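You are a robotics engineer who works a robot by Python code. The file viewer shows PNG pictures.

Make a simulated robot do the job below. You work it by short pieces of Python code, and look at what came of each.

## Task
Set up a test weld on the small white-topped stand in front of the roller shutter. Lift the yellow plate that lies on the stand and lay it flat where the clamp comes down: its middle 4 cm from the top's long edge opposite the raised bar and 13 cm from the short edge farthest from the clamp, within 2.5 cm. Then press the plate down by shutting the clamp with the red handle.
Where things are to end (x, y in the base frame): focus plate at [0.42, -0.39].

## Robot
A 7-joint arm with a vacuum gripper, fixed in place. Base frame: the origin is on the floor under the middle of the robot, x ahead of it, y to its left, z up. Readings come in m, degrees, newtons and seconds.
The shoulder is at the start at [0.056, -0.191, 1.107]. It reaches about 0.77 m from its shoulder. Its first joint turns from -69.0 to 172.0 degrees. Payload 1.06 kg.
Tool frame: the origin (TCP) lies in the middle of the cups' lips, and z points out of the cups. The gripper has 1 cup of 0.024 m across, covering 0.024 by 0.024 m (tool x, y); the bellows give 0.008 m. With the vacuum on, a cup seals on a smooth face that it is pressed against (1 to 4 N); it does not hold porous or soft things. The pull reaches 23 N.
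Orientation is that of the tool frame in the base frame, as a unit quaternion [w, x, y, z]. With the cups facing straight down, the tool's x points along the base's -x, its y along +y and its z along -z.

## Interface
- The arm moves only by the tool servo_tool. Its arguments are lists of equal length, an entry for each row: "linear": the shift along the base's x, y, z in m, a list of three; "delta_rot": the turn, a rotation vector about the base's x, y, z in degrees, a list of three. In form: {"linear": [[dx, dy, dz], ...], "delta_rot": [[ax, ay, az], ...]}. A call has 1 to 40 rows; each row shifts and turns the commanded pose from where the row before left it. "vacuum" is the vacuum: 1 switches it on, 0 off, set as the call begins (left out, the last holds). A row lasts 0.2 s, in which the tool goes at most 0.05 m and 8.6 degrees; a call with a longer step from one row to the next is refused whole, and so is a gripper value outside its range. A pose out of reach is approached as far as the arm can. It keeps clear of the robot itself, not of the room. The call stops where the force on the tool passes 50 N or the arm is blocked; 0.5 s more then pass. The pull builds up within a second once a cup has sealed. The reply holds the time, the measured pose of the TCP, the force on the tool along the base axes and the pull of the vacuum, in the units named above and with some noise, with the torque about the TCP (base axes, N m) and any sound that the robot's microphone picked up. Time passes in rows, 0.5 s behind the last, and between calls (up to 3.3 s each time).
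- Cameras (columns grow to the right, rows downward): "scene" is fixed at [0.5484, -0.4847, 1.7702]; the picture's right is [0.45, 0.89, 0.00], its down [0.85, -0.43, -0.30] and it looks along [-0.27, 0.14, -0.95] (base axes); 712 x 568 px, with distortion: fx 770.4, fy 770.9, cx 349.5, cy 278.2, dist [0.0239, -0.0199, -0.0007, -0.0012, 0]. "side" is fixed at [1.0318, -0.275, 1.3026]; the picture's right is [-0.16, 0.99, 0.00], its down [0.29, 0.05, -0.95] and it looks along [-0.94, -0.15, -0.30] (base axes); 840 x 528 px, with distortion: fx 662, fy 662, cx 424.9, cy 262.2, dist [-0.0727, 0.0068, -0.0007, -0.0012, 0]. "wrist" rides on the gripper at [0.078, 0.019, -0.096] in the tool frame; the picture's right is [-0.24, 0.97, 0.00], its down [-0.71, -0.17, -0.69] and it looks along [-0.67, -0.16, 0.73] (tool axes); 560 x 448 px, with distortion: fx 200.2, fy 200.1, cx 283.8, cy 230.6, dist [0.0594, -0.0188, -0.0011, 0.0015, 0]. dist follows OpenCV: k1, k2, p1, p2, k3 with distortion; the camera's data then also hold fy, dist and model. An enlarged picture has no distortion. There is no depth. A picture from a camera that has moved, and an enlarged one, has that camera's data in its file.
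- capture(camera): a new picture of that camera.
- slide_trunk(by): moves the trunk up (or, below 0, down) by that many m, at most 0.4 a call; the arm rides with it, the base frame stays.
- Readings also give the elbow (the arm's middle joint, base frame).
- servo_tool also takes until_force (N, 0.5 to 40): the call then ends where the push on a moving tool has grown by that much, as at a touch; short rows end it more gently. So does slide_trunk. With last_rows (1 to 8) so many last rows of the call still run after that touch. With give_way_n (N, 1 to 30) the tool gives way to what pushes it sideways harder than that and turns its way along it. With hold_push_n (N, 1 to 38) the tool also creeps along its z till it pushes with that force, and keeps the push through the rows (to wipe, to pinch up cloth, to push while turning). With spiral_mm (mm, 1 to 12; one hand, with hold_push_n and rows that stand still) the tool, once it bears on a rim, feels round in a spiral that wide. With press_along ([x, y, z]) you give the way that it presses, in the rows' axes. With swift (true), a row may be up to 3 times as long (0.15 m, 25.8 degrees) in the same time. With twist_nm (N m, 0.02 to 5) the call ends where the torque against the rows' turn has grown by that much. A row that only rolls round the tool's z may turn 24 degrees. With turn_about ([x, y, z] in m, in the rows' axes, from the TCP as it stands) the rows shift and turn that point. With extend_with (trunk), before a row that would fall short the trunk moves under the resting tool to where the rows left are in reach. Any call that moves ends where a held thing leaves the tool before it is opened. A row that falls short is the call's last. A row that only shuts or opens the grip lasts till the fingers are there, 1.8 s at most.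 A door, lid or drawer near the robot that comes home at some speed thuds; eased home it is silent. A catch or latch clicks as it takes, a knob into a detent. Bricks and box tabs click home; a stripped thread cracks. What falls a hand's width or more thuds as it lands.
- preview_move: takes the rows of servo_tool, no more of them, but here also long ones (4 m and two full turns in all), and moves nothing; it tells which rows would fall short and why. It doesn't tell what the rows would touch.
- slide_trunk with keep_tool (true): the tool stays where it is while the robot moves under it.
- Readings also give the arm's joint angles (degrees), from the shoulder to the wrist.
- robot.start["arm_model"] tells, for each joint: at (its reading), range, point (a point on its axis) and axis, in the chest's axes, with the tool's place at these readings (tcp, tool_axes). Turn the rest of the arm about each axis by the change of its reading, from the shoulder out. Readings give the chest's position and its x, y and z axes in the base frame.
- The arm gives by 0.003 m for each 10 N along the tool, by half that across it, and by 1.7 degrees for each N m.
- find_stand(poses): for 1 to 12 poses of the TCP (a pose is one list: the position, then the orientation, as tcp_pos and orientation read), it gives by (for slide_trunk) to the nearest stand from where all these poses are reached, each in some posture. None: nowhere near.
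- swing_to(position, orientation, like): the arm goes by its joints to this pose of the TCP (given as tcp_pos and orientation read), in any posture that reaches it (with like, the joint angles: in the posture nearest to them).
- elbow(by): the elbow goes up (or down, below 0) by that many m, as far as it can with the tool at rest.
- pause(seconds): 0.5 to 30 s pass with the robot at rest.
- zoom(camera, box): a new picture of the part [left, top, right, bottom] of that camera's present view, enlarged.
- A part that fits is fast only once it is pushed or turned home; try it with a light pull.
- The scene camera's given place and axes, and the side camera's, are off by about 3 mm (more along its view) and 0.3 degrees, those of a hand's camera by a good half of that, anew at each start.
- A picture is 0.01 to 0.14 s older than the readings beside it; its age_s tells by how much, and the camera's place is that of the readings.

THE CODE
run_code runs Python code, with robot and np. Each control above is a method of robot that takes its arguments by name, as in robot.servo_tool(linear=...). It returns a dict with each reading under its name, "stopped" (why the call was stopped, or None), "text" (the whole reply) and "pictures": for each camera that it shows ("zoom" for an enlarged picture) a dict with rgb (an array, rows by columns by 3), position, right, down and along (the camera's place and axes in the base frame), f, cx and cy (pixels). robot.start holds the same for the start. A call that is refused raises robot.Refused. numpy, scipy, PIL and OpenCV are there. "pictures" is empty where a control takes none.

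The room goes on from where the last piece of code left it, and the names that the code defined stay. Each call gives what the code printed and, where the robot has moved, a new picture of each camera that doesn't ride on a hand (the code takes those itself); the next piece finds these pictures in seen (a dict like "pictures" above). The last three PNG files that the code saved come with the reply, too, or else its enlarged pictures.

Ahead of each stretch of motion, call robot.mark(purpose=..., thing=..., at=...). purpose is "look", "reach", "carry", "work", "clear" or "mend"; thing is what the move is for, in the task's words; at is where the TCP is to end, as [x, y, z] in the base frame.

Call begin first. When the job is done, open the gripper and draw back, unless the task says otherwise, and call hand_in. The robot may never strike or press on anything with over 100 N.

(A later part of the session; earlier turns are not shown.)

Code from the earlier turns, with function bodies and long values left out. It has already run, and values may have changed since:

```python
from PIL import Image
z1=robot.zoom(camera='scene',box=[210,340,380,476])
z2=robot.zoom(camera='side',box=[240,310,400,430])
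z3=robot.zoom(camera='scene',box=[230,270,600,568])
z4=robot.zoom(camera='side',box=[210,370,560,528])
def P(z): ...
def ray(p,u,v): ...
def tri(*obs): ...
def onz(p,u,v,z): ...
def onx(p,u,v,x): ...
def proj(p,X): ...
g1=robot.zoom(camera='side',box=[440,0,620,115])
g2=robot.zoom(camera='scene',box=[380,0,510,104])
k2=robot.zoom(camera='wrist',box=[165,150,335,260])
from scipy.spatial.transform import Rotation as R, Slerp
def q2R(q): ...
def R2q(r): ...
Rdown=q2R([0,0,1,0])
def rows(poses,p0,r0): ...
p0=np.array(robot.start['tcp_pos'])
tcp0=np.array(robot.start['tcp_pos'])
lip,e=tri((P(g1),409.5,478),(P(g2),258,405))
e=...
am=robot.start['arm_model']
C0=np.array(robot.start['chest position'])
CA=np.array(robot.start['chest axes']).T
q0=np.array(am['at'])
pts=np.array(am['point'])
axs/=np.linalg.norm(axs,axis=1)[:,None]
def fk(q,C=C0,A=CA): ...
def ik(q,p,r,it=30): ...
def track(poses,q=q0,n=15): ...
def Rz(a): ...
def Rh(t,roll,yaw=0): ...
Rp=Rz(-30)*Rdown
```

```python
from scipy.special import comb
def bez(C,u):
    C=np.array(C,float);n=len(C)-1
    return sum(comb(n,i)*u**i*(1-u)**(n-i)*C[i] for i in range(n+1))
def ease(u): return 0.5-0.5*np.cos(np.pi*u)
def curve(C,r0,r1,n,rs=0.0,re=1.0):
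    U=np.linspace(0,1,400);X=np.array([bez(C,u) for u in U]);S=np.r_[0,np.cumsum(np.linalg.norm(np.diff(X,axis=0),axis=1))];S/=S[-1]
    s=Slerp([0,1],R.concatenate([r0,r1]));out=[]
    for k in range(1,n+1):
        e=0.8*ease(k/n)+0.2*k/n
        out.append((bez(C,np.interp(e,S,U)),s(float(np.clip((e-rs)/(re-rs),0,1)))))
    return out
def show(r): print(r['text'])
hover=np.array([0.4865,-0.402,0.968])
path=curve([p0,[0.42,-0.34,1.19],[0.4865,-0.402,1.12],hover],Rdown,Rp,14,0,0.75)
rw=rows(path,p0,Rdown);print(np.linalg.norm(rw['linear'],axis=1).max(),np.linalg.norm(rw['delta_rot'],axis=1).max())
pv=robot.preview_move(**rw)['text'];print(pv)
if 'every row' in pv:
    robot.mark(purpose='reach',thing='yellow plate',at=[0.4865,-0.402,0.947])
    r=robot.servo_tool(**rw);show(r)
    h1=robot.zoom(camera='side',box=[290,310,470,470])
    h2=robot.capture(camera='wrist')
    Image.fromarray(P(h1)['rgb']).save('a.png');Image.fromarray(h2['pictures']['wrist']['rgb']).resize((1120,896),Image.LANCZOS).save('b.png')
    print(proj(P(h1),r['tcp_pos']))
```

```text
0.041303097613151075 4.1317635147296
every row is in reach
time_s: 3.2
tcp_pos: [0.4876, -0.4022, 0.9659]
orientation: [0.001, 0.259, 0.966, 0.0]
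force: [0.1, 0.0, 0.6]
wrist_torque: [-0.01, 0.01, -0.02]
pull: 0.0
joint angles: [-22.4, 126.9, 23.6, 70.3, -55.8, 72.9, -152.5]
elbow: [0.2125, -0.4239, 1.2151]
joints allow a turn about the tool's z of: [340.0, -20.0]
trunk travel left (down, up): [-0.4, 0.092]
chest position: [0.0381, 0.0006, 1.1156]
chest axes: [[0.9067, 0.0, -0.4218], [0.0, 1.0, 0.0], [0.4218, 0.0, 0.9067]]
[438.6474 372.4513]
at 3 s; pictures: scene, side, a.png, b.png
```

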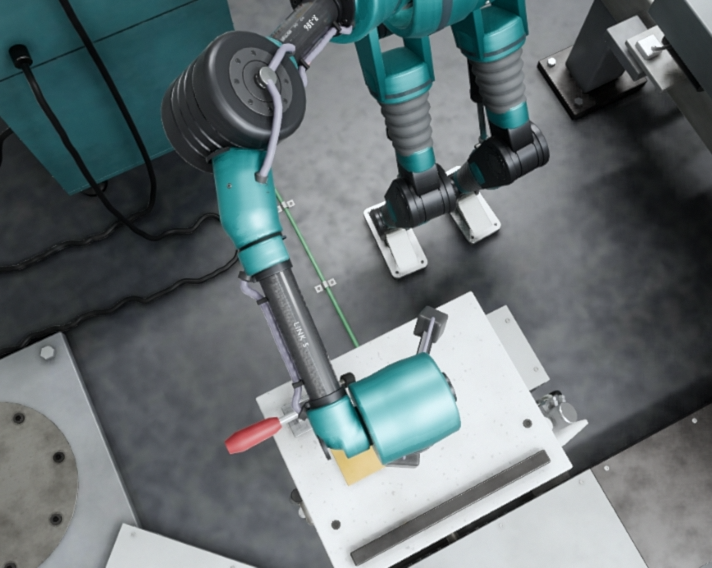

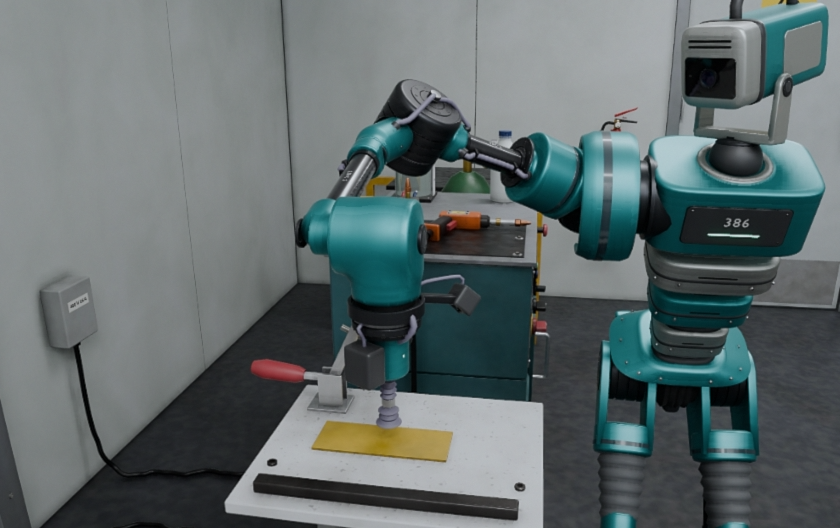

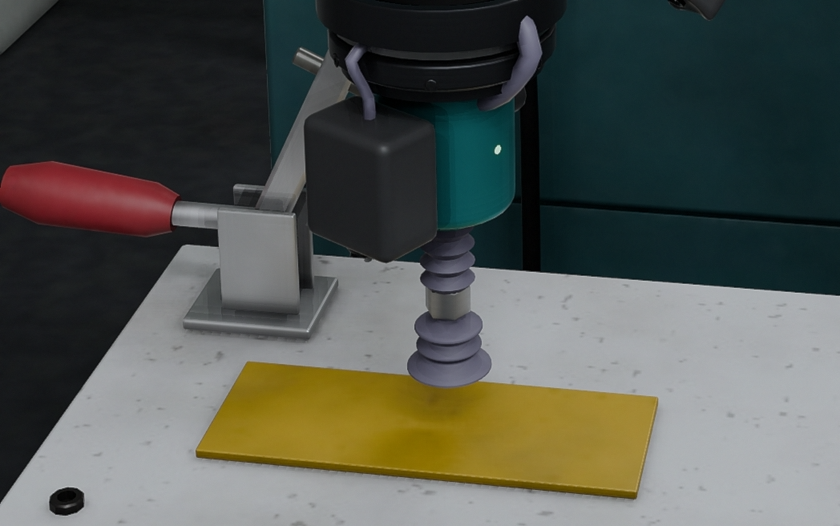

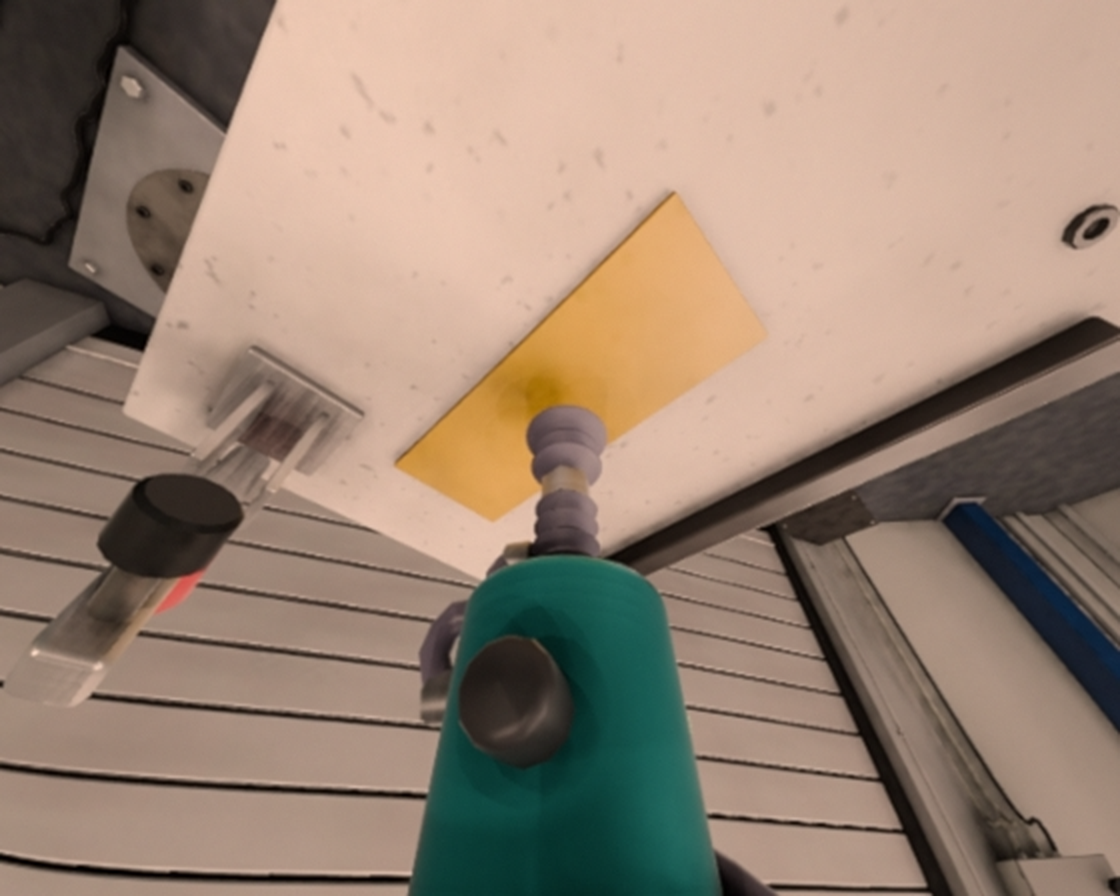

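```python
pw2=h2['pictures']['wrist']
def W(u,v): return ((u+.5)/2-.5,(v+.5)/2-.5)
wc=[(396,464),(674,192),(767,335),(493,520)]
for z in (0.944,0.947,0.950):
    X=np.array([onz(pw2,*W(*c),z) for c in wc]);print(z,X.mean(0),np.linalg.norm(X[1]-X[0]),np.linalg.norm(X[2]-X[3]),np.linalg.norm(X[2]-X[1]),np.linalg.norm(X[3]-X[0]))
    print('  corner',onz(pw2,*W(124,412),z-0.003),'edge',onz(pw2,*W(278,0),z-0.003),'base',onz(pw2,*W(254,348),z),onz(pw2,*W(363,413),z),'bolt',onz(pw2,*W(1095,226),z))
print('cup in wrist',proj(pw2,r['tcp_pos'])*2+.5)
print('pad',tri((pw2,*W(172,525)),(P(z1),580,168),(P(z2),661,145)))
print('pad wrist only',onz(pw2,*W(172,525),1.021))
```

```text
0.944 [ 0.4873 -0.4108  0.944 ] 0.13404920114033664 0.13448749974227509 0.05181080873026167 0.05071524555586604
  corner [ 0.3821 -0.5277  0.941 ] edge [ 0.3816 -0.3829  0.941 ] base [ 0.4052 -0.4637  0.944 ] [ 0.4405 -0.4631  0.944 ] bolt [ 0.5429 -0.2713  0.944 ]
0.947 [ 0.4858 -0.4093  0.947 ] 0.13068394922886375 0.13111124451861958 0.05051011897134293 0.04944205947496563
  corner [ 0.3833 -0.5233  0.944 ] edge [ 0.3828 -0.3821  0.944 ] base [ 0.4057 -0.4608  0.947 ] [ 0.4401 -0.4602  0.947 ] bolt [ 0.54   -0.2732  0.947 ]
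0.95 [ 0.4843 -0.4077  0.95  ] 0.1273186973173908 0.1277349892949642 0.0492094292124243 0.04816887339406522
  corner [ 0.3844 -0.5189  0.947 ] edge [ 0.3839 -0.3812  0.947 ] base [ 0.4063 -0.4579  0.95  ] [ 0.4398 -0.4573  0.95  ] bolt [ 0.5371 -0.2751  0.95  ]
cup in wrist [574.1424 434.9013]
pad (array([ 0.4261, -0.4262,  1.0226]), [0.0038, 0.0031, 0.0012])
pad wrist only [ 0.4222 -0.4329  1.021 ]
at 3 s; pictures: none, as the robot has not moved
```

```python
L=[[0,0,-0.005]]*2+[[0,0,-0.003]]*2+[[0,0,-0.0015]]*9
r=robot.servo_tool(linear=L,delta_rot=[[0,0,0]]*len(L),vacuum=1,until_force=2.5);show(r);print(r['stopped'])
h1=robot.zoom(camera='side',box=[290,310,470,470])
```

```text
time_s: 5.0
tcp_pos: [0.4873, -0.4028, 0.95]
orientation: [0.001, 0.259, 0.966, 0.0]
force: [-0.4, -0.6, -1.6]
wrist_torque: [-0.01, 0.0, 0.04]
pull: 22.7
joint angles: [-24.4, 126.6, 23.5, 70.6, -56.0, 70.6, -152.5]
elbow: [0.2171, -0.4267, 1.2114]
joints allow a turn about the tool's z of: [340.0, -20.0]
trunk travel left (down, up): [-0.4, 0.092]
chest position: [0.0382, 0.0006, 1.1156]
chest axes: [[0.9067, 0.0, -0.4219], [0.0, 1.0, 0.0001], [0.4219, -0.0001, 0.9067]]
stopped in row 7: the force on the tool changed by as much as was asked; the commanded pose now lies on the row's line, as far along as the tool got
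stopped in row 7: the force on the tool changed by as much as was asked; the commanded pose now lies on the row's line, as far along as the tool got
at 5 s; pictures: scene, side, 031_zoom.png
```

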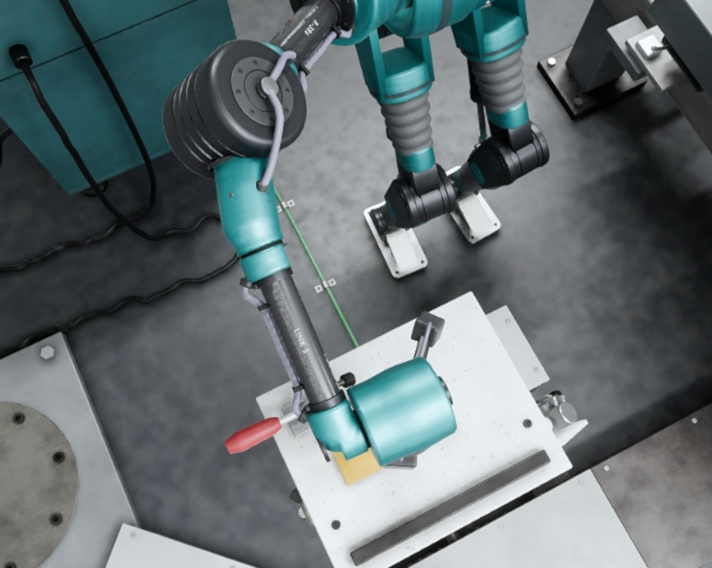

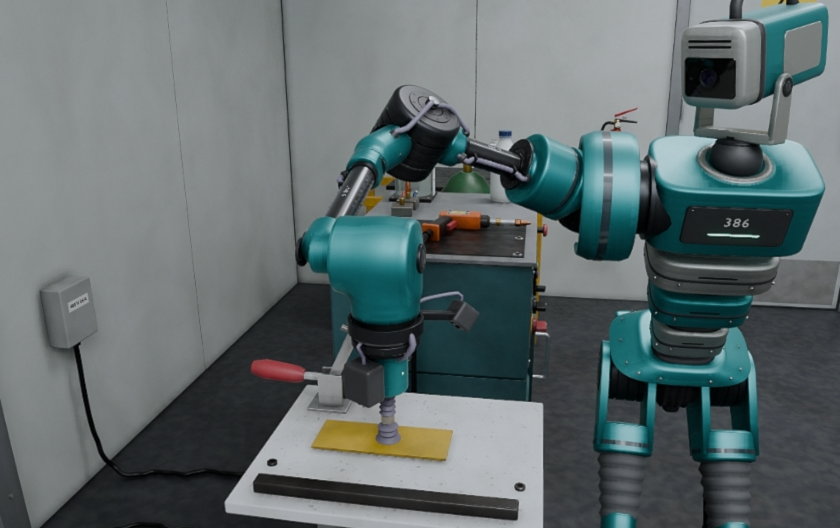

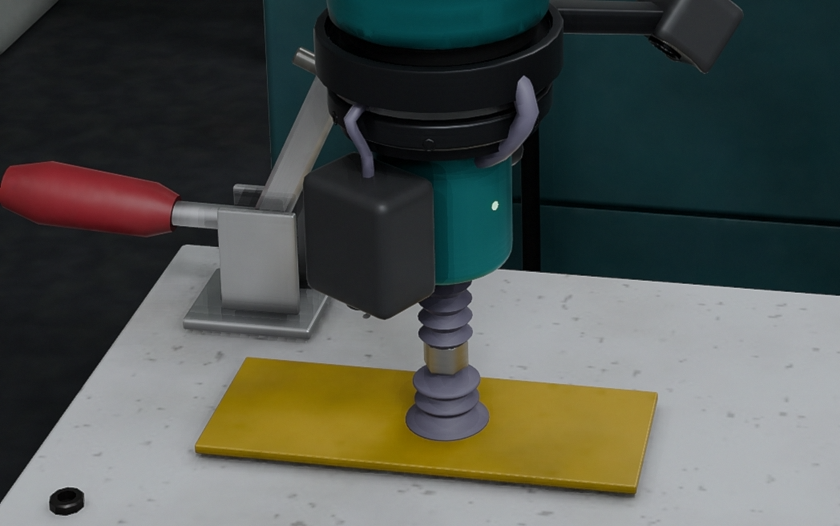

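```python
pg=np.array(r['tcp_pos']);d=np.array([-0.0605,0.0235,0])
C=[pg,pg+[0,0,0.04],pg+[-0.015,0.03,0.035],pg+d+[0,0,0.04],pg+d+[0,0,0.007]]
path=curve(C,Rp,Rp,11);print(np.array([p-pg for p,_ in path]))
robot.mark(purpose='carry',thing='yellow plate',at=(pg+d).tolist())
r=robot.servo_tool(**rows(path,pg,Rp));show(r)
h1=robot.zoom(camera='side',box=[290,310,470,470])
h2=robot.capture(camera='wrist')
Image.fromarray(P(h1)['rgb']).save('a.png');Image.fromarray(h2['pictures']['wrist']['rgb']).resize((1120,896),Image.LANCZOS).save('b.png')
```

```text
[[-0.      0.0001  0.0035]
 [-0.0005  0.0008  0.0102]
 [-0.0024  0.0034  0.0192]
 [-0.0079  0.0089  0.0278]
 [-0.0179  0.0156  0.0327]
 [-0.0305  0.0206  0.0334]
 [-0.043   0.0232  0.0306]
 [-0.053   0.0239  0.0247]
 [-0.0586  0.0237  0.017 ]
 [-0.0603  0.0235  0.0105]
 [-0.0605  0.0235  0.007 ]]
time_s: 7.6
tcp_pos: [0.4265, -0.3817, 0.9565]
orientation: [0.001, 0.259, 0.966, 0.0]
force: [0.0, 0.5, -2.2]
wrist_torque: [-0.02, 0.0, 0.0]
pull: 23.0
joint angles: [-9.8, 118.8, 17.7, 89.3, -65.1, 71.3, -141.7]
elbow: [0.1668, -0.4527, 1.2166]
joints allow a turn about the tool's z of: [330.0, -30.0]
trunk travel left (down, up): [-0.4, 0.092]
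chest position: [0.0381, 0.0007, 1.1156]
chest axes: [[0.9067, 0.0, -0.4218], [0.0, 1.0, 0.0], [0.4218, 0.0, 0.9067]]
at 8 s; pictures: scene, side, a.png, b.png
```

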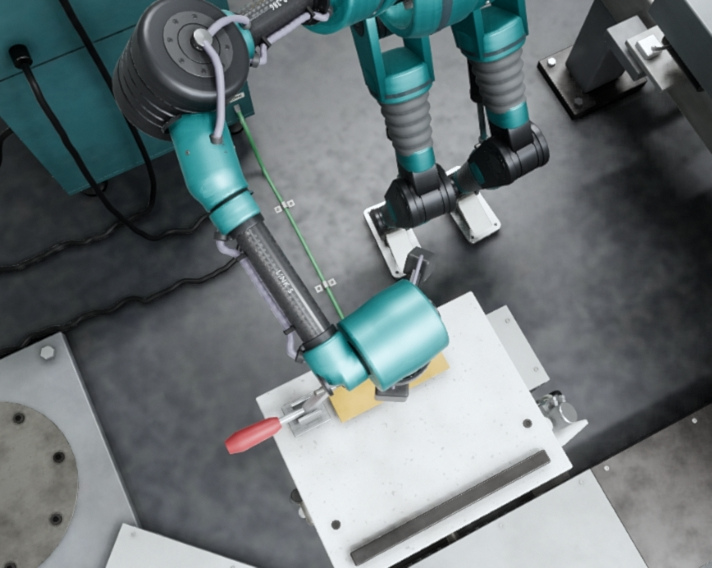

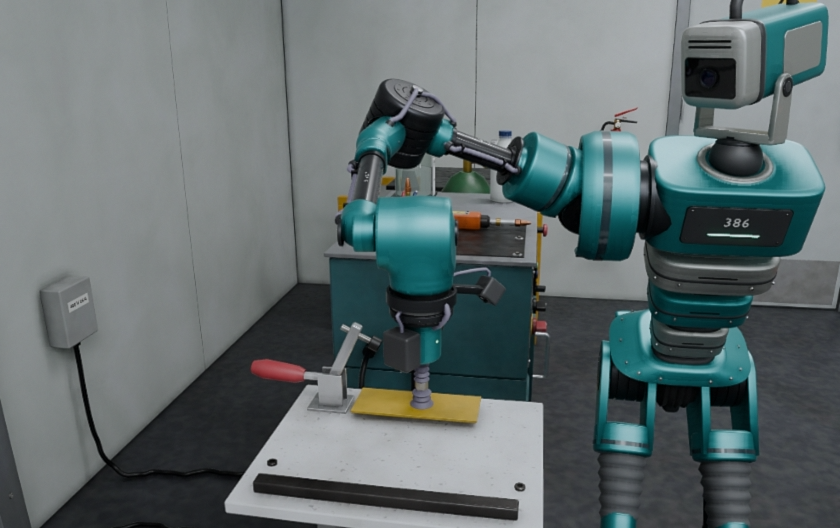

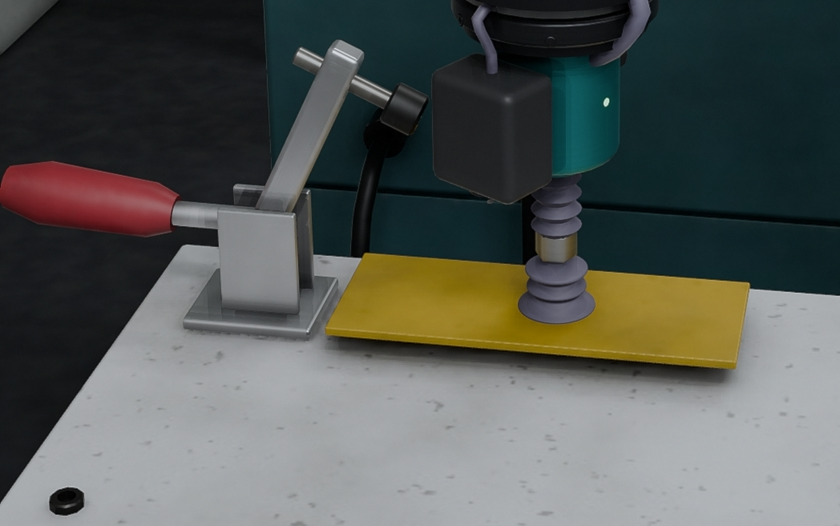

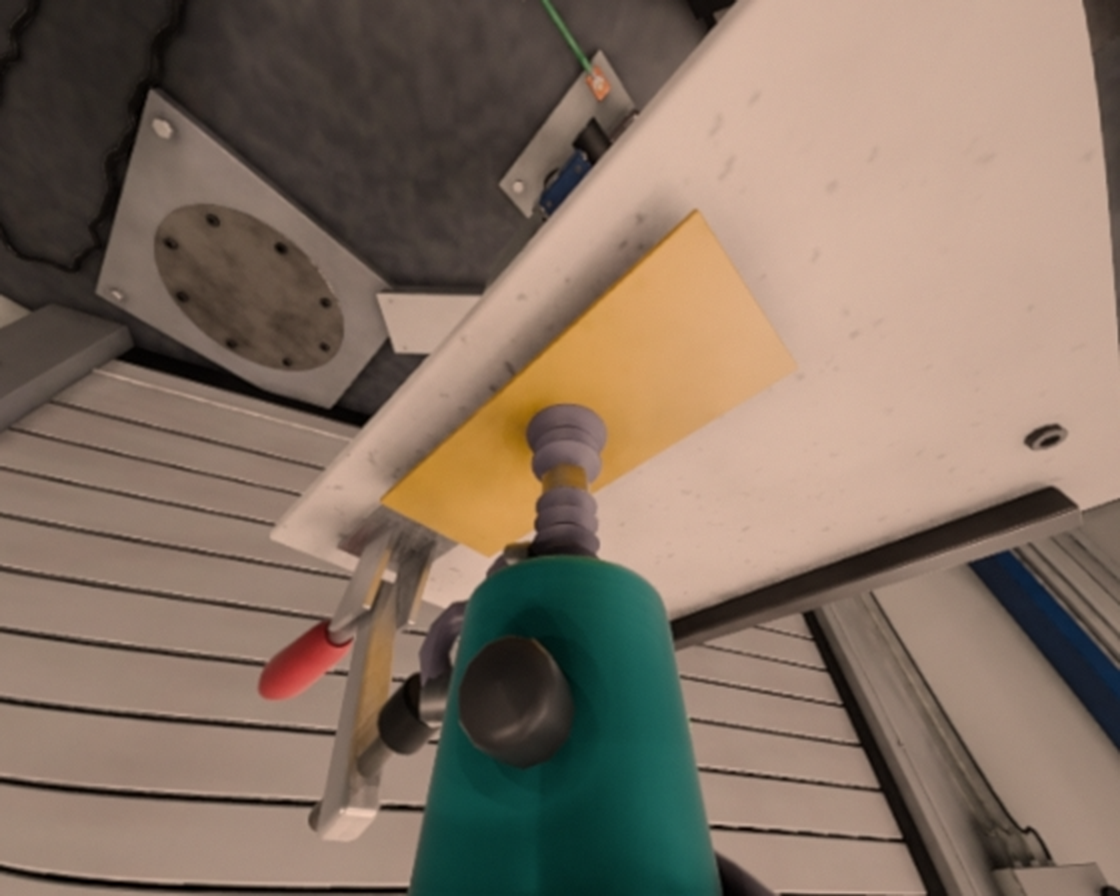

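```python
X=np.array([onz(P(h1),*c,0.958) for c in [(364,254),(750,283),(736,362),(326,329)]]);print(X,X.mean(0))
if X[:,1].min()>-0.4525:
    L=[[0,0.001,-0.003],[0,0.0005,-0.002]]+[[0,0,-0.0015]]*7
    r=robot.servo_tool(linear=L,delta_rot=[[0,0,0]]*len(L),until_force=3);show(r)
    h1=robot.zoom(camera='side',box=[290,310,490,470])
```

```text
[[ 0.406  -0.4461  0.958 ]
 [ 0.4049 -0.3169  0.958 ]
 [ 0.4544 -0.3172  0.958 ]
 [ 0.4555 -0.4456  0.958 ]] [ 0.4302 -0.3814  0.958 ]
time_s: 9.5
tcp_pos: [0.4272, -0.3767, 0.9493]
orientation: [0.001, 0.259, 0.966, 0.0]
force: [-1.1, -0.2, 0.5]
wrist_torque: [0.01, 0.0, -0.01]
pull: 23.3
joint angles: [-11.1, 119.1, 17.8, 89.6, -65.2, 69.9, -141.2]
elbow: [0.1672, -0.4528, 1.2163]
joints allow a turn about the tool's z of: [330.0, -30.0]
trunk travel left (down, up): [-0.4, 0.092]
chest position: [0.0381, 0.0007, 1.1156]
chest axes: [[0.9067, 0.0, -0.4217], [0.0, 1.0, 0.0], [0.4217, 0.0, 0.9067]]
stopped in row 7: the force on the tool changed by as much as was asked; the commanded pose now lies on the row's line, as far along as the tool got
at 9 s; pictures: scene, side, 038_zoom.png
```

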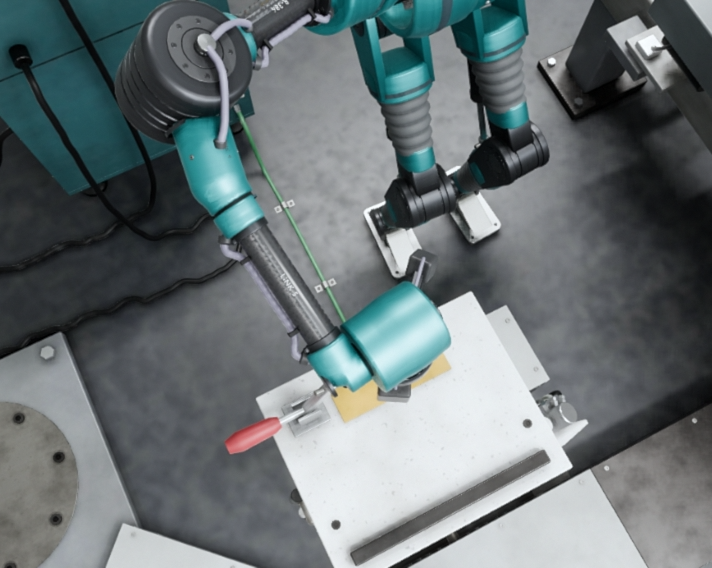

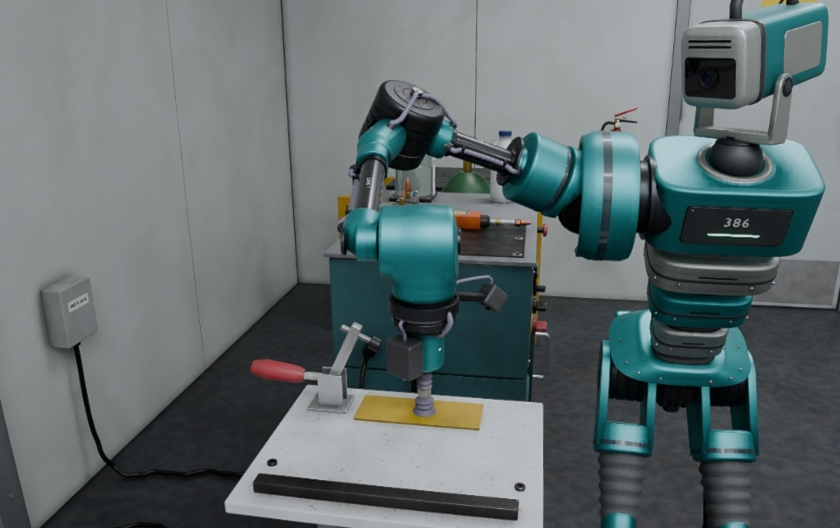

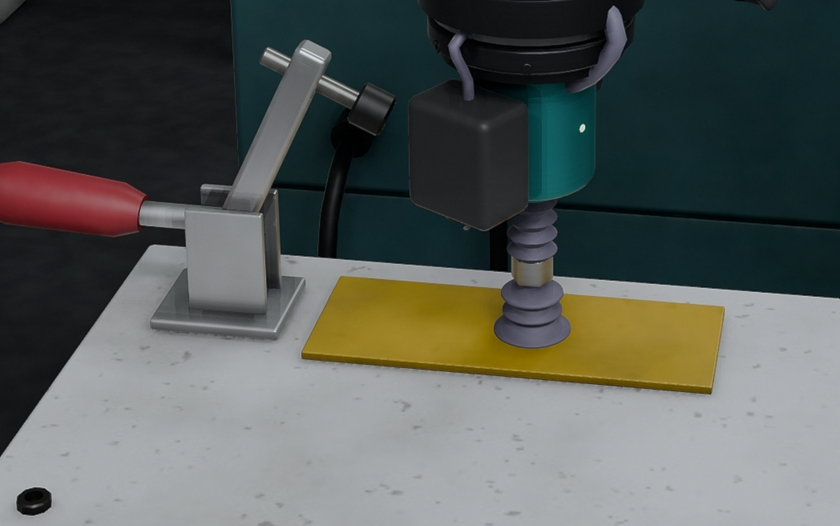

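```python
X=np.array([onz(P(h1),*c,0.9503) for c in [(340,277),(724,307),(711,387),(302,353)]]);c=X.mean(0);print(X,c,'from long edge',c[0]-0.390,'from short edge',-0.252-c[1])
piv=np.array([0.4255,-0.4745,0.977]);E0=4.7
RH=Rh(30,80);a=RH.apply([0,0,1])
def hd(e): e=np.radians(e);return np.array([0,-np.cos(e),np.sin(e)])
def nrm(e):
    n=-np.cross(a,hd(e));return n/np.linalg.norm(n)
def tip(e,dist=0.018,rho=0.068,s=0.026): return piv+rho*hd(e)-dist*nrm(e)+s*a
# gripper outline, tool frame
G=[]
def cyl(r_,s0,s1):
    for s in np.linspace(s0,s1,max(2,int((s1-s0)/0.004))):
        for t in np.linspace(0,2*np.pi,20,endpoint=False):G.append([r_*np.cos(t),r_*np.sin(t),-s])
def box(lo,hi):
    for x in np.linspace(lo[0],hi[0],6):
        for y in np.linspace(lo[1],hi[1],6):
            for z in np.linspace(lo[2],hi[2],6):G.append([x,y,z])
cyl(.012,0,.001);cyl(.0095,.005,.016);cyl(.0075,.019,.05);cyl(.009,.051,.056);cyl(.021,.056,.1);cyl(.036,.1,.13);cyl(.045,.13,.22)
box([-.042,-.016,-.09],[-.015,.016,-.053]);box([-.004,-.031,-.078],[.004,-.008,-.04]);box([.06,0,-.125],[.10,.04,-.085]);box([.02,-.008,-.085],[.03,.008,-.07])
G=np.array(G)
def seg(X,A,B,r_):
    t=np.clip((X-A)@(B-A)/((B-A)@(B-A)),0,1);return np.linalg.norm(X-A-t[:,None]*(B-A),axis=1).min()-r_
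def bx(X,lo,hi): return np.linalg.norm(np.maximum(0,np.maximum(np.array(lo)-X,X-np.array(hi))),axis=1).min()
def clear(p,r_,e=E0):
    X=r_.apply(G)+p;al=np.radians(70-e);u=np.array([0,np.cos(al),np.sin(al)]);v=np.array([0,np.sin(al),-np.cos(al)])
    return np.array([bx(X,[.386,-.519,.93],[.6,-.254,.949]),bx(X,[.415,-.489,.94],[.435,-.463,.987]),seg(X,piv,piv+.069*u,.007),seg(X,piv+.06*u-.012*v,piv+.06*u+.027*v,.008),seg(X,piv+.035*hd(e),piv+.08*hd(e),.0105)])
pc=np.array(r['tcp_pos']);ins=tip(E0,0.0285);pre=ins-0.04*a;print(ins,pre)
C=[pc,pc+[0,0,0.07],[0.35,-0.37,1.05],[0.335,-0.53,1.02],pre-0.04*a,pre]
path=curve(C,Rp,RH,18,0.12,0.92)
for p,r_ in path:print(p,clear(p,r_).round(3))
for e in (E0,20,40,60,70):print(e,tip(e),clear(tip(e),RH,e).round(3))
print(clear(ins,RH))
rw=rows(path,pc,Rp);print(np.linalg.norm(rw['linear'],axis=1).max(),np.linalg.norm(rw['delta_rot'],axis=1).max())
print(robot.preview_move(**rows(path+[(ins,RH)]+[(tip(e),RH) for e in (E0,20,40,60,75)],pc,Rp))['text'])
```

```text
[[ 0.4072 -0.443   0.9503]
 [ 0.4064 -0.3144  0.9503]
 [ 0.4555 -0.3145  0.9503]
 [ 0.4564 -0.4428  0.9503]] [ 0.4314 -0.3787  0.9503] from long edge 0.04139259930542233 from short edge 0.1266672016501339
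[ 0.4338 -0.5443  0.945 ] [ 0.3992 -0.5443  0.965 ]
[ 0.4271 -0.3767  0.954 ] [0.005 0.058 0.03  0.014 0.095]
[ 0.4262 -0.3767  0.962 ] [0.013 0.059 0.033 0.015 0.096]
[ 0.4236 -0.377   0.9728] [0.024 0.063 0.035 0.016 0.099]
[ 0.4181 -0.3783  0.9857] [0.036 0.068 0.03  0.019 0.103]
[ 0.4092 -0.3824  0.9991] [0.049 0.07  0.021 0.023 0.104]
[ 0.3975 -0.3913  1.0106] [0.059 0.066 0.024 0.025 0.103]
[ 0.3851 -0.4056  1.0181] [0.067 0.061 0.036 0.025 0.096]
[ 0.3743 -0.424   1.0214] [0.071 0.057 0.039 0.032 0.087]
[ 0.3662 -0.4446  1.021 ] [0.072 0.056 0.042 0.041 0.077]
[ 0.3611 -0.4659  1.0177] [0.07  0.058 0.049 0.048 0.068]
[ 0.3591 -0.4866  1.0121] [0.066 0.057 0.056 0.057 0.061]
[ 0.3601 -0.5056  1.0048] [0.058 0.056 0.062 0.067 0.056]
[ 0.3643 -0.5217  0.9962] [0.048 0.054 0.066 0.076 0.048]
[ 0.3713 -0.5336  0.987 ] [0.037 0.053 0.065 0.084 0.039]
[ 0.38   -0.5405  0.9785] [0.028 0.052 0.063 0.089 0.029]
[ 0.3885 -0.5434  0.9718] [0.022 0.05  0.061 0.089 0.021]
[ 0.3951 -0.5442  0.9674] [0.02  0.047 0.058 0.083 0.014]
[ 0.3992 -0.5443  0.965 ] [0.018 0.046 0.057 0.079 0.011]
4.7 [ 0.439  -0.5435  0.954 ] [0.013 0.041 0.04  0.042 0.   ]
20 [ 0.4394 -0.5438  0.9724] [0.023 0.043 0.042 0.04  0.   ]
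40 [ 0.4407 -0.5372  0.9951] [0.039 0.037 0.048 0.053 0.   ]
60 [ 0.443  -0.5235  1.0142] [0.055 0.033 0.045 0.07  0.   ]
70 [ 0.4445 -0.5144  1.0219] [0.063 0.033 0.044 0.079 0.   ]
[0.0134 0.0434 0.0453 0.0493 0.0106]
0.022145381143758035 7.712580523623725
every row is in reach
at 9 s; pictures: scene, side
```

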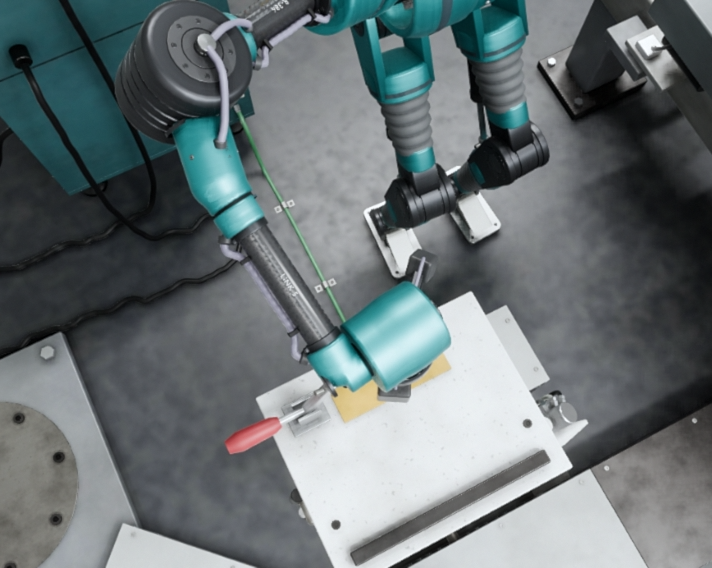

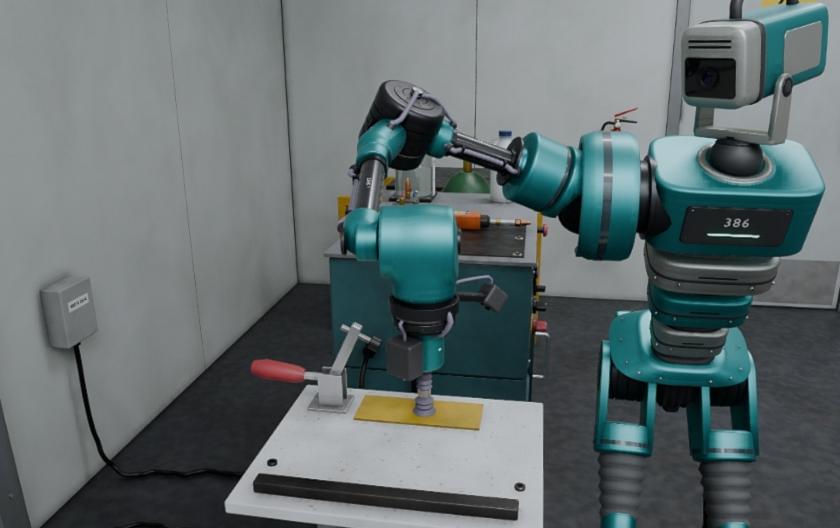

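```python
robot.mark(purpose='clear',thing='yellow plate',at=pc.tolist())
r=robot.servo_tool(linear=[[0,0,0]],delta_rot=[[0,0,0]],vacuum=0);print(r['pull'],r['tcp_pos'],r['force'])
if r['pull']<2:
    pre=ins-0.045*a
    C=[pc,pc+[0,0,0.07],[0.35,-0.37,1.05],[0.33,-0.53,1.025],pre-0.04*a,pre]
    path=curve(C,Rp,RH,18,0.12,0.92)
    robot.mark(purpose='reach',thing='red handle of the clamp',at=ins.tolist())
    r=robot.servo_tool(**rows(path,pc,Rp));show(r);print(pre,R2q(RH))
    h1=robot.zoom(camera='side',box=[220,300,490,470])
    h3=robot.zoom(camera='scene',box=[190,330,400,498])
    h2=robot.capture(camera='wrist')
    Image.fromarray(P(h1)['rgb']).save('a.png');Image.fromarray(P(h3)['rgb']).save('c.png');Image.fromarray(h2['pictures']['wrist']['rgb']).resize((1120,896),Image.LANCZOS).save('b.png')
    print(proj(P(h1),r['tcp_pos']),proj(P(h3),r['tcp_pos']))
```

```text
0.2 [0.4272, -0.3767, 0.9493] [0.5, 0.3, 0.9]
time_s: 14.1
tcp_pos: [0.3936, -0.5456, 0.9684]
orientation: [0.381, 0.558, 0.664, 0.322]
force: [-0.9, -0.4, 0.5]
wrist_torque: [0.0, 0.02, -0.01]
pull: 0.1
joint angles: [21.2, 40.6, 57.5, 93.5, -111.1, 77.7, -137.9]
elbow: [0.0596, -0.4065, 0.8952]
joints allow a turn about the tool's z of: [340.0, -30.0]
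trunk travel left (down, up): [-0.4, 0.092]
chest position: [0.0379, 0.0007, 1.1161]
chest axes: [[0.9071, 0.0, -0.4209], [0.0, 1.0, 0.0], [0.4209, 0.0, 0.9071]]
[ 0.3948 -0.5443  0.9675] [np.float64(0.383022221559489), np.float64(0.5566703992264195), np.float64(0.6634139481689385), np.float64(0.3213938048432696)]
[190.7124 206.4233] [135.1961 271.0756]
at 14 s; pictures: scene, side, a.png, c.png, b.png
```

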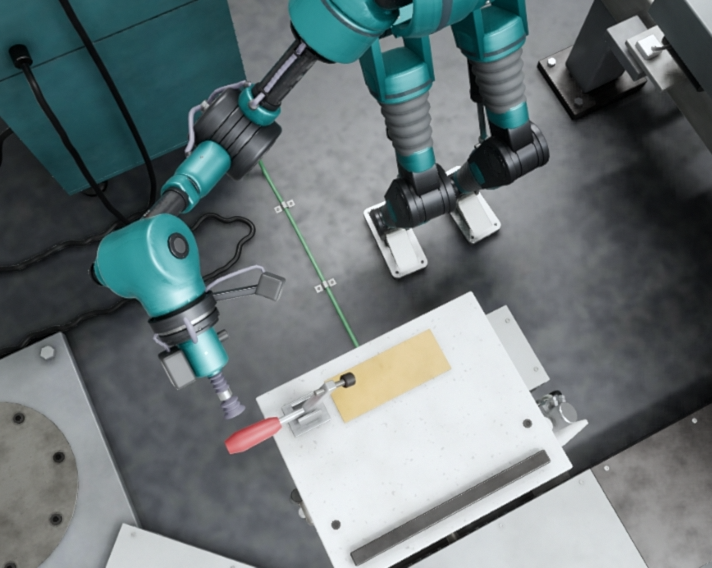

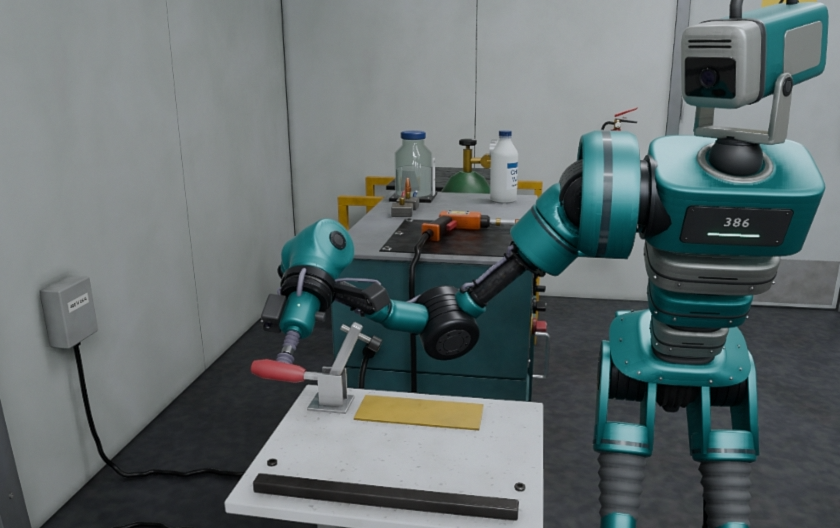

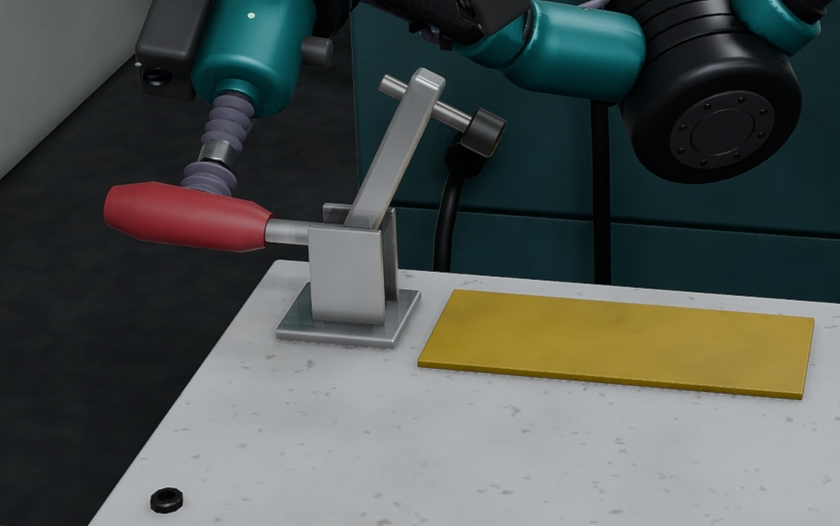

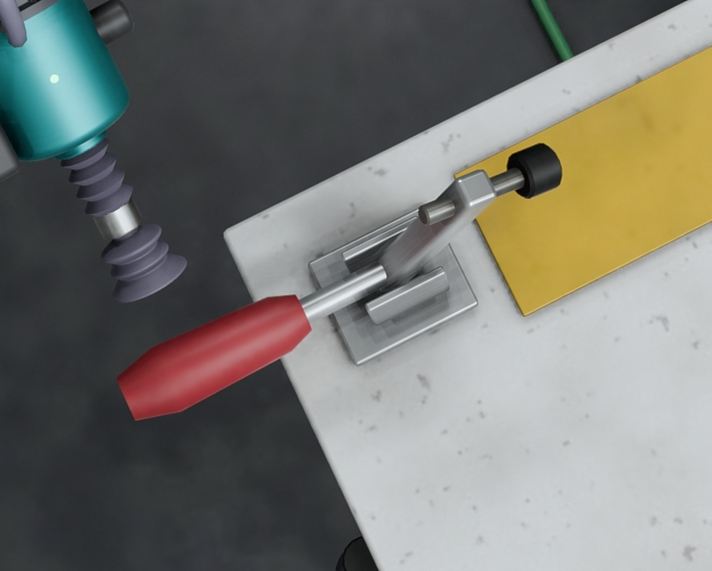

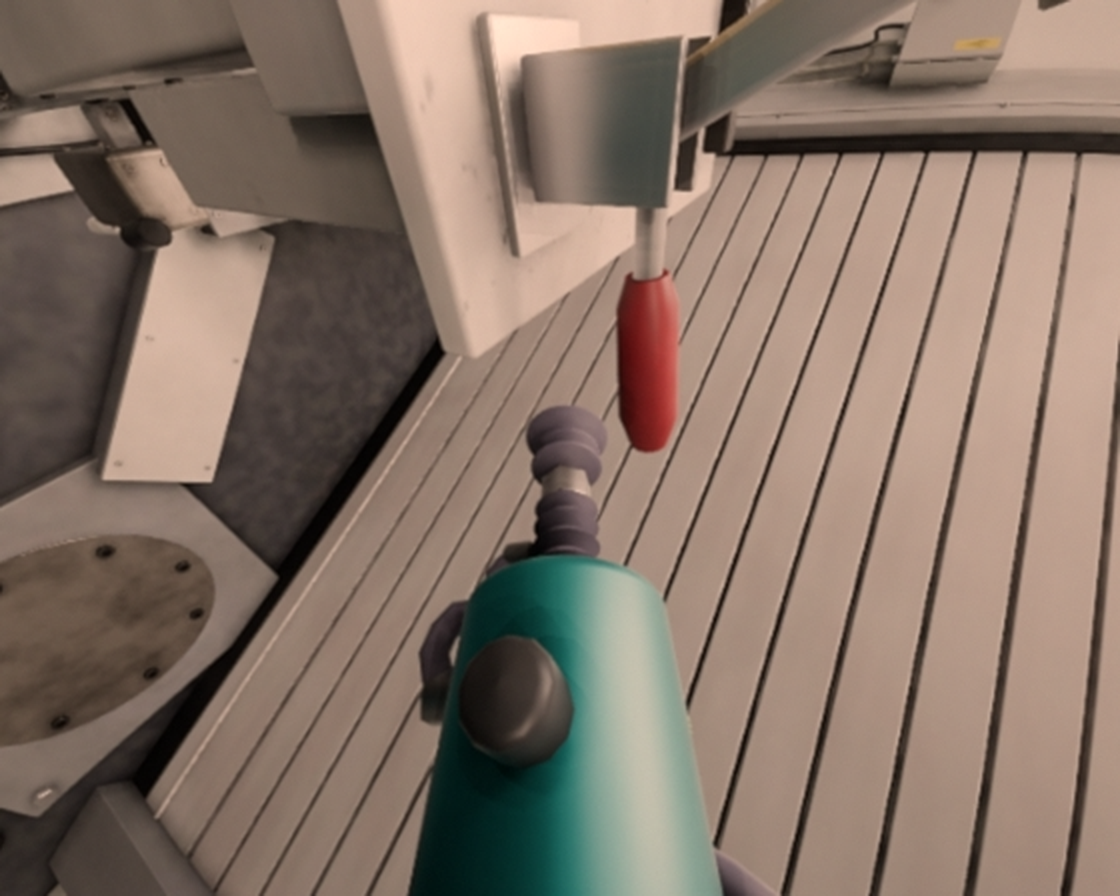

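```python
mid=tip(E0,0.022)
path=curve([pre,pre+0.03*a,ins+0.002*a,mid],RH,RH,6)
print([clear(p,RH).round(3) for p,_ in path])
r=robot.servo_tool(**rows(path,pre,RH));print(r['tcp_pos'],r['force'],r['stopped'],mid)
if r['stopped'] is None and np.linalg.norm(r['force'])<4:
    robot.mark(purpose='work',thing='red handle of the clamp',at=tip(70).tolist())
    path=[(tip(e),RH) for e in np.linspace(E0,52,13)]
    r=robot.servo_tool(**rows(path,mid,RH),until_force=12);show(r);print(path[-1][0])
h1=robot.zoom(camera='side',box=[220,280,490,450])
h3=robot.zoom(camera='scene',box=[190,330,400,498])
h2=robot.capture(camera='wrist')
Image.fromarray(P(h1)['rgb']).save('a.png');Image.fromarray(P(h3)['rgb']).save('c.png');Image.fromarray(h2['pictures']['wrist']['rgb']).resize((1120,896),Image.LANCZOS).save('b.png')
```

```text
[array([0.019, 0.046, 0.057, 0.08 , 0.012]), array([0.016, 0.044, 0.055, 0.073, 0.007]), array([0.014, 0.043, 0.055, 0.064, 0.006]), array([0.013, 0.043, 0.054, 0.055, 0.008]), array([0.013, 0.043, 0.045, 0.048, 0.008]), array([0.013, 0.042, 0.042, 0.045, 0.004])]
[0.436, -0.544, 0.95] [0.6, 1.1, -0.4] None [ 0.437  -0.5438  0.9506]
time_s: 18.5
tcp_pos: [0.4415, -0.5308, 1.0074]
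orientation: [0.383, 0.556, 0.664, 0.322]
force: [-0.6, -1.5, -1.2]
wrist_torque: [0.02, -0.03, 0.0]
pull: 0.0
joint angles: [31.0, 46.5, 47.7, 91.5, -114.9, 77.5, -130.2]
elbow: [0.0998, -0.4238, 0.9171]
joints allow a turn about the tool's z of: [340.0, -40.0]
trunk travel left (down, up): [-0.4, 0.092]
chest position: [0.0379, 0.0006, 1.1161]
chest axes: [[0.9071, 0.0, -0.4208], [0.0, 1.0, 0.0001], [0.4208, -0.0001, 0.9071]]
[ 0.442  -0.5297  1.0071]
at 19 s; pictures: scene, side, a.png, c.png, b.png
```

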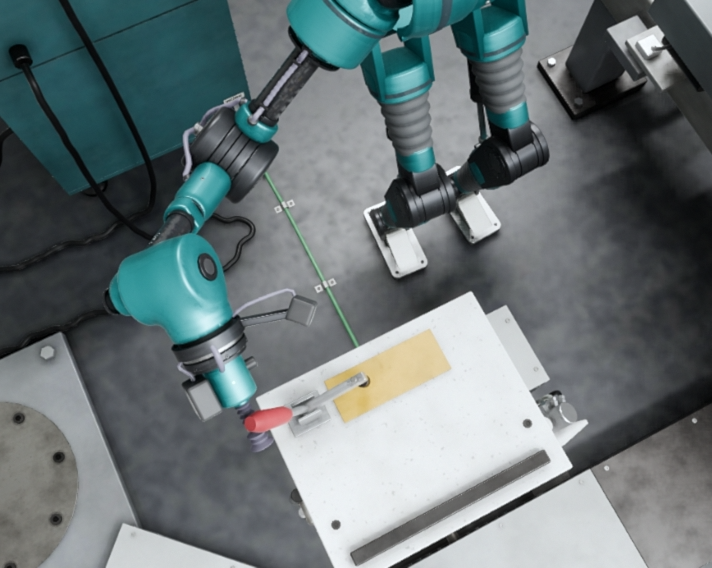

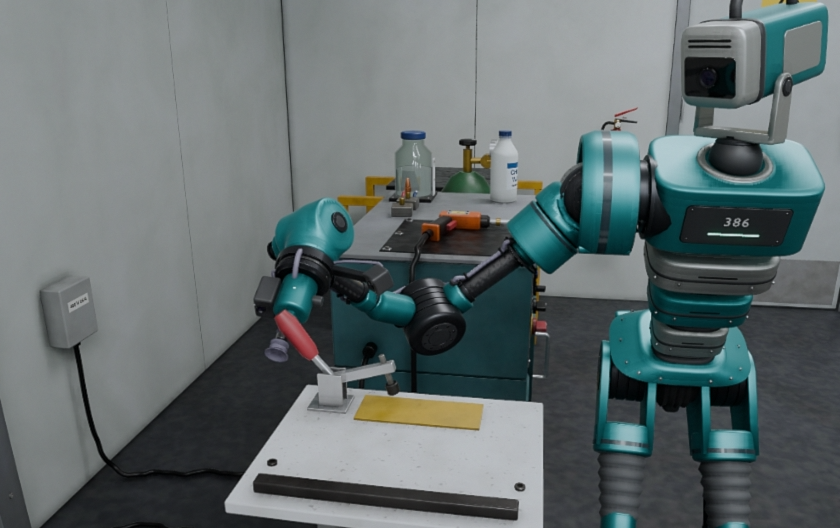

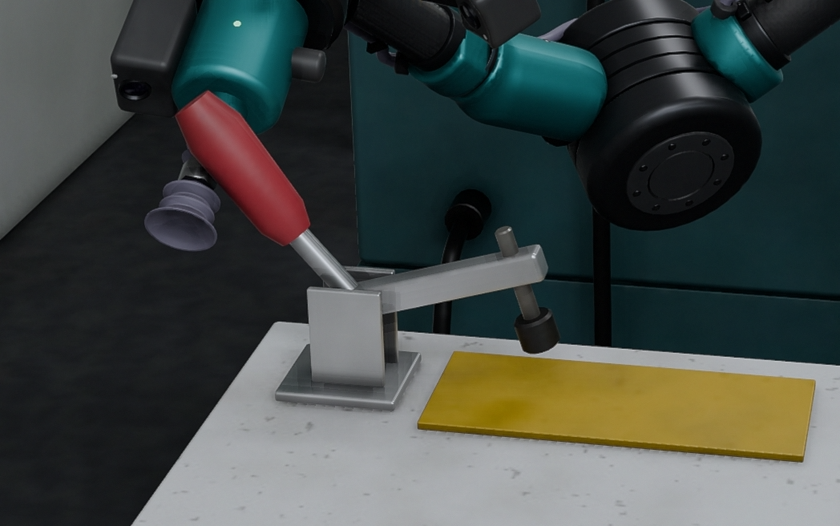

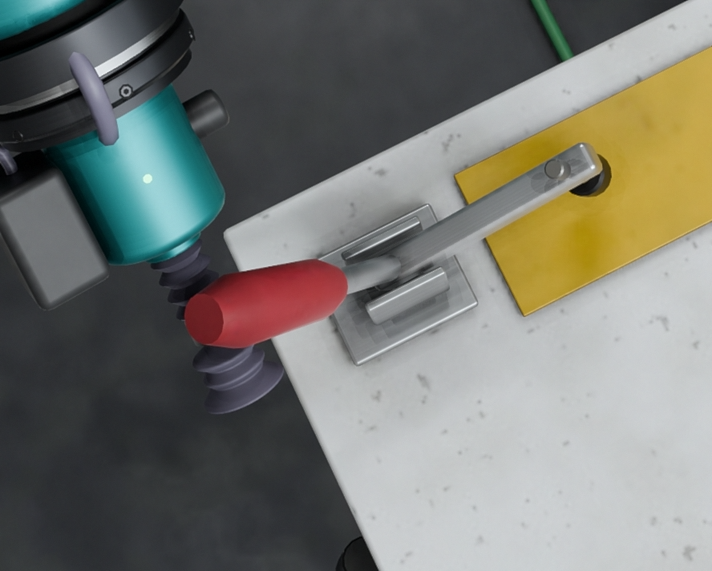

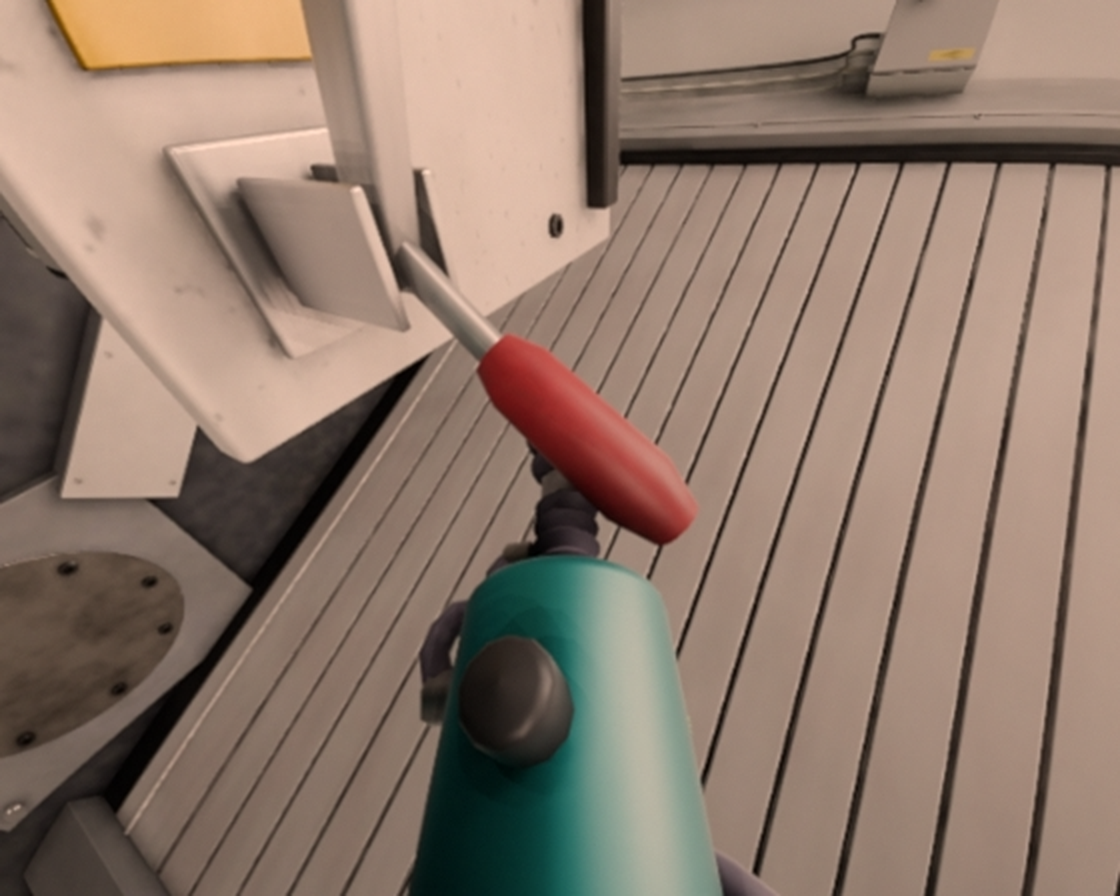

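```python
es=[55.5,59,62,64.5,66.5,68.5,70,71.5,73,74.5,76,77.5]
path=[(tip(e),RH) for e in es]
r=robot.servo_tool(**rows(path,tip(52),RH),until_force=14);show(r)
def look():
    global h1,h2,h3
    h1=robot.zoom(camera='side',box=[265,295,455,440])
    h3=robot.zoom(camera='scene',box=[230,330,400,466])
    h2=robot.capture(camera='wrist')
    Image.fromarray(P(h1)['rgb']).save('a.png');Image.fromarray(P(h3)['rgb']).save('c.png');Image.fromarray(h2['pictures']['wrist']['rgb']).resize((1120,896),Image.LANCZOS).save('b.png')
look()
E=np.arange(50,85,0.1);print('e',E[np.argmin([np.linalg.norm(tip(e)-r['tcp_pos']) for e in E])])
```

```text
time_s: 21.1
tcp_pos: [0.4423, -0.5164, 1.0202]
orientation: [0.382, 0.556, 0.663, 0.324]
force: [-0.9, -6.8, -2.5]
wrist_torque: [0.07, -0.11, 0.11]
pull: 0.1
joint angles: [31.4, 47.5, 46.6, 94.5, -115.0, 78.4, -126.1]
elbow: [0.0972, -0.4275, 0.9249]
joints allow a turn about the tool's z of: [330.0, -50.0]
trunk travel left (down, up): [-0.4, 0.092]
chest position: [0.0371, -0.001, 1.1161]
chest axes: [[0.9071, 0.0004, -0.4208], [0.0, 1.0, 0.0008], [0.4208, -0.0008, 0.9071]]
heard: click
stopped in row 10: the force on the tool changed by as much as was asked; the commanded pose now lies on the row's line, as far along as the tool got
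e 67.60000000000025
at 21 s; pictures: scene, side, a.png, c.png, b.png
```

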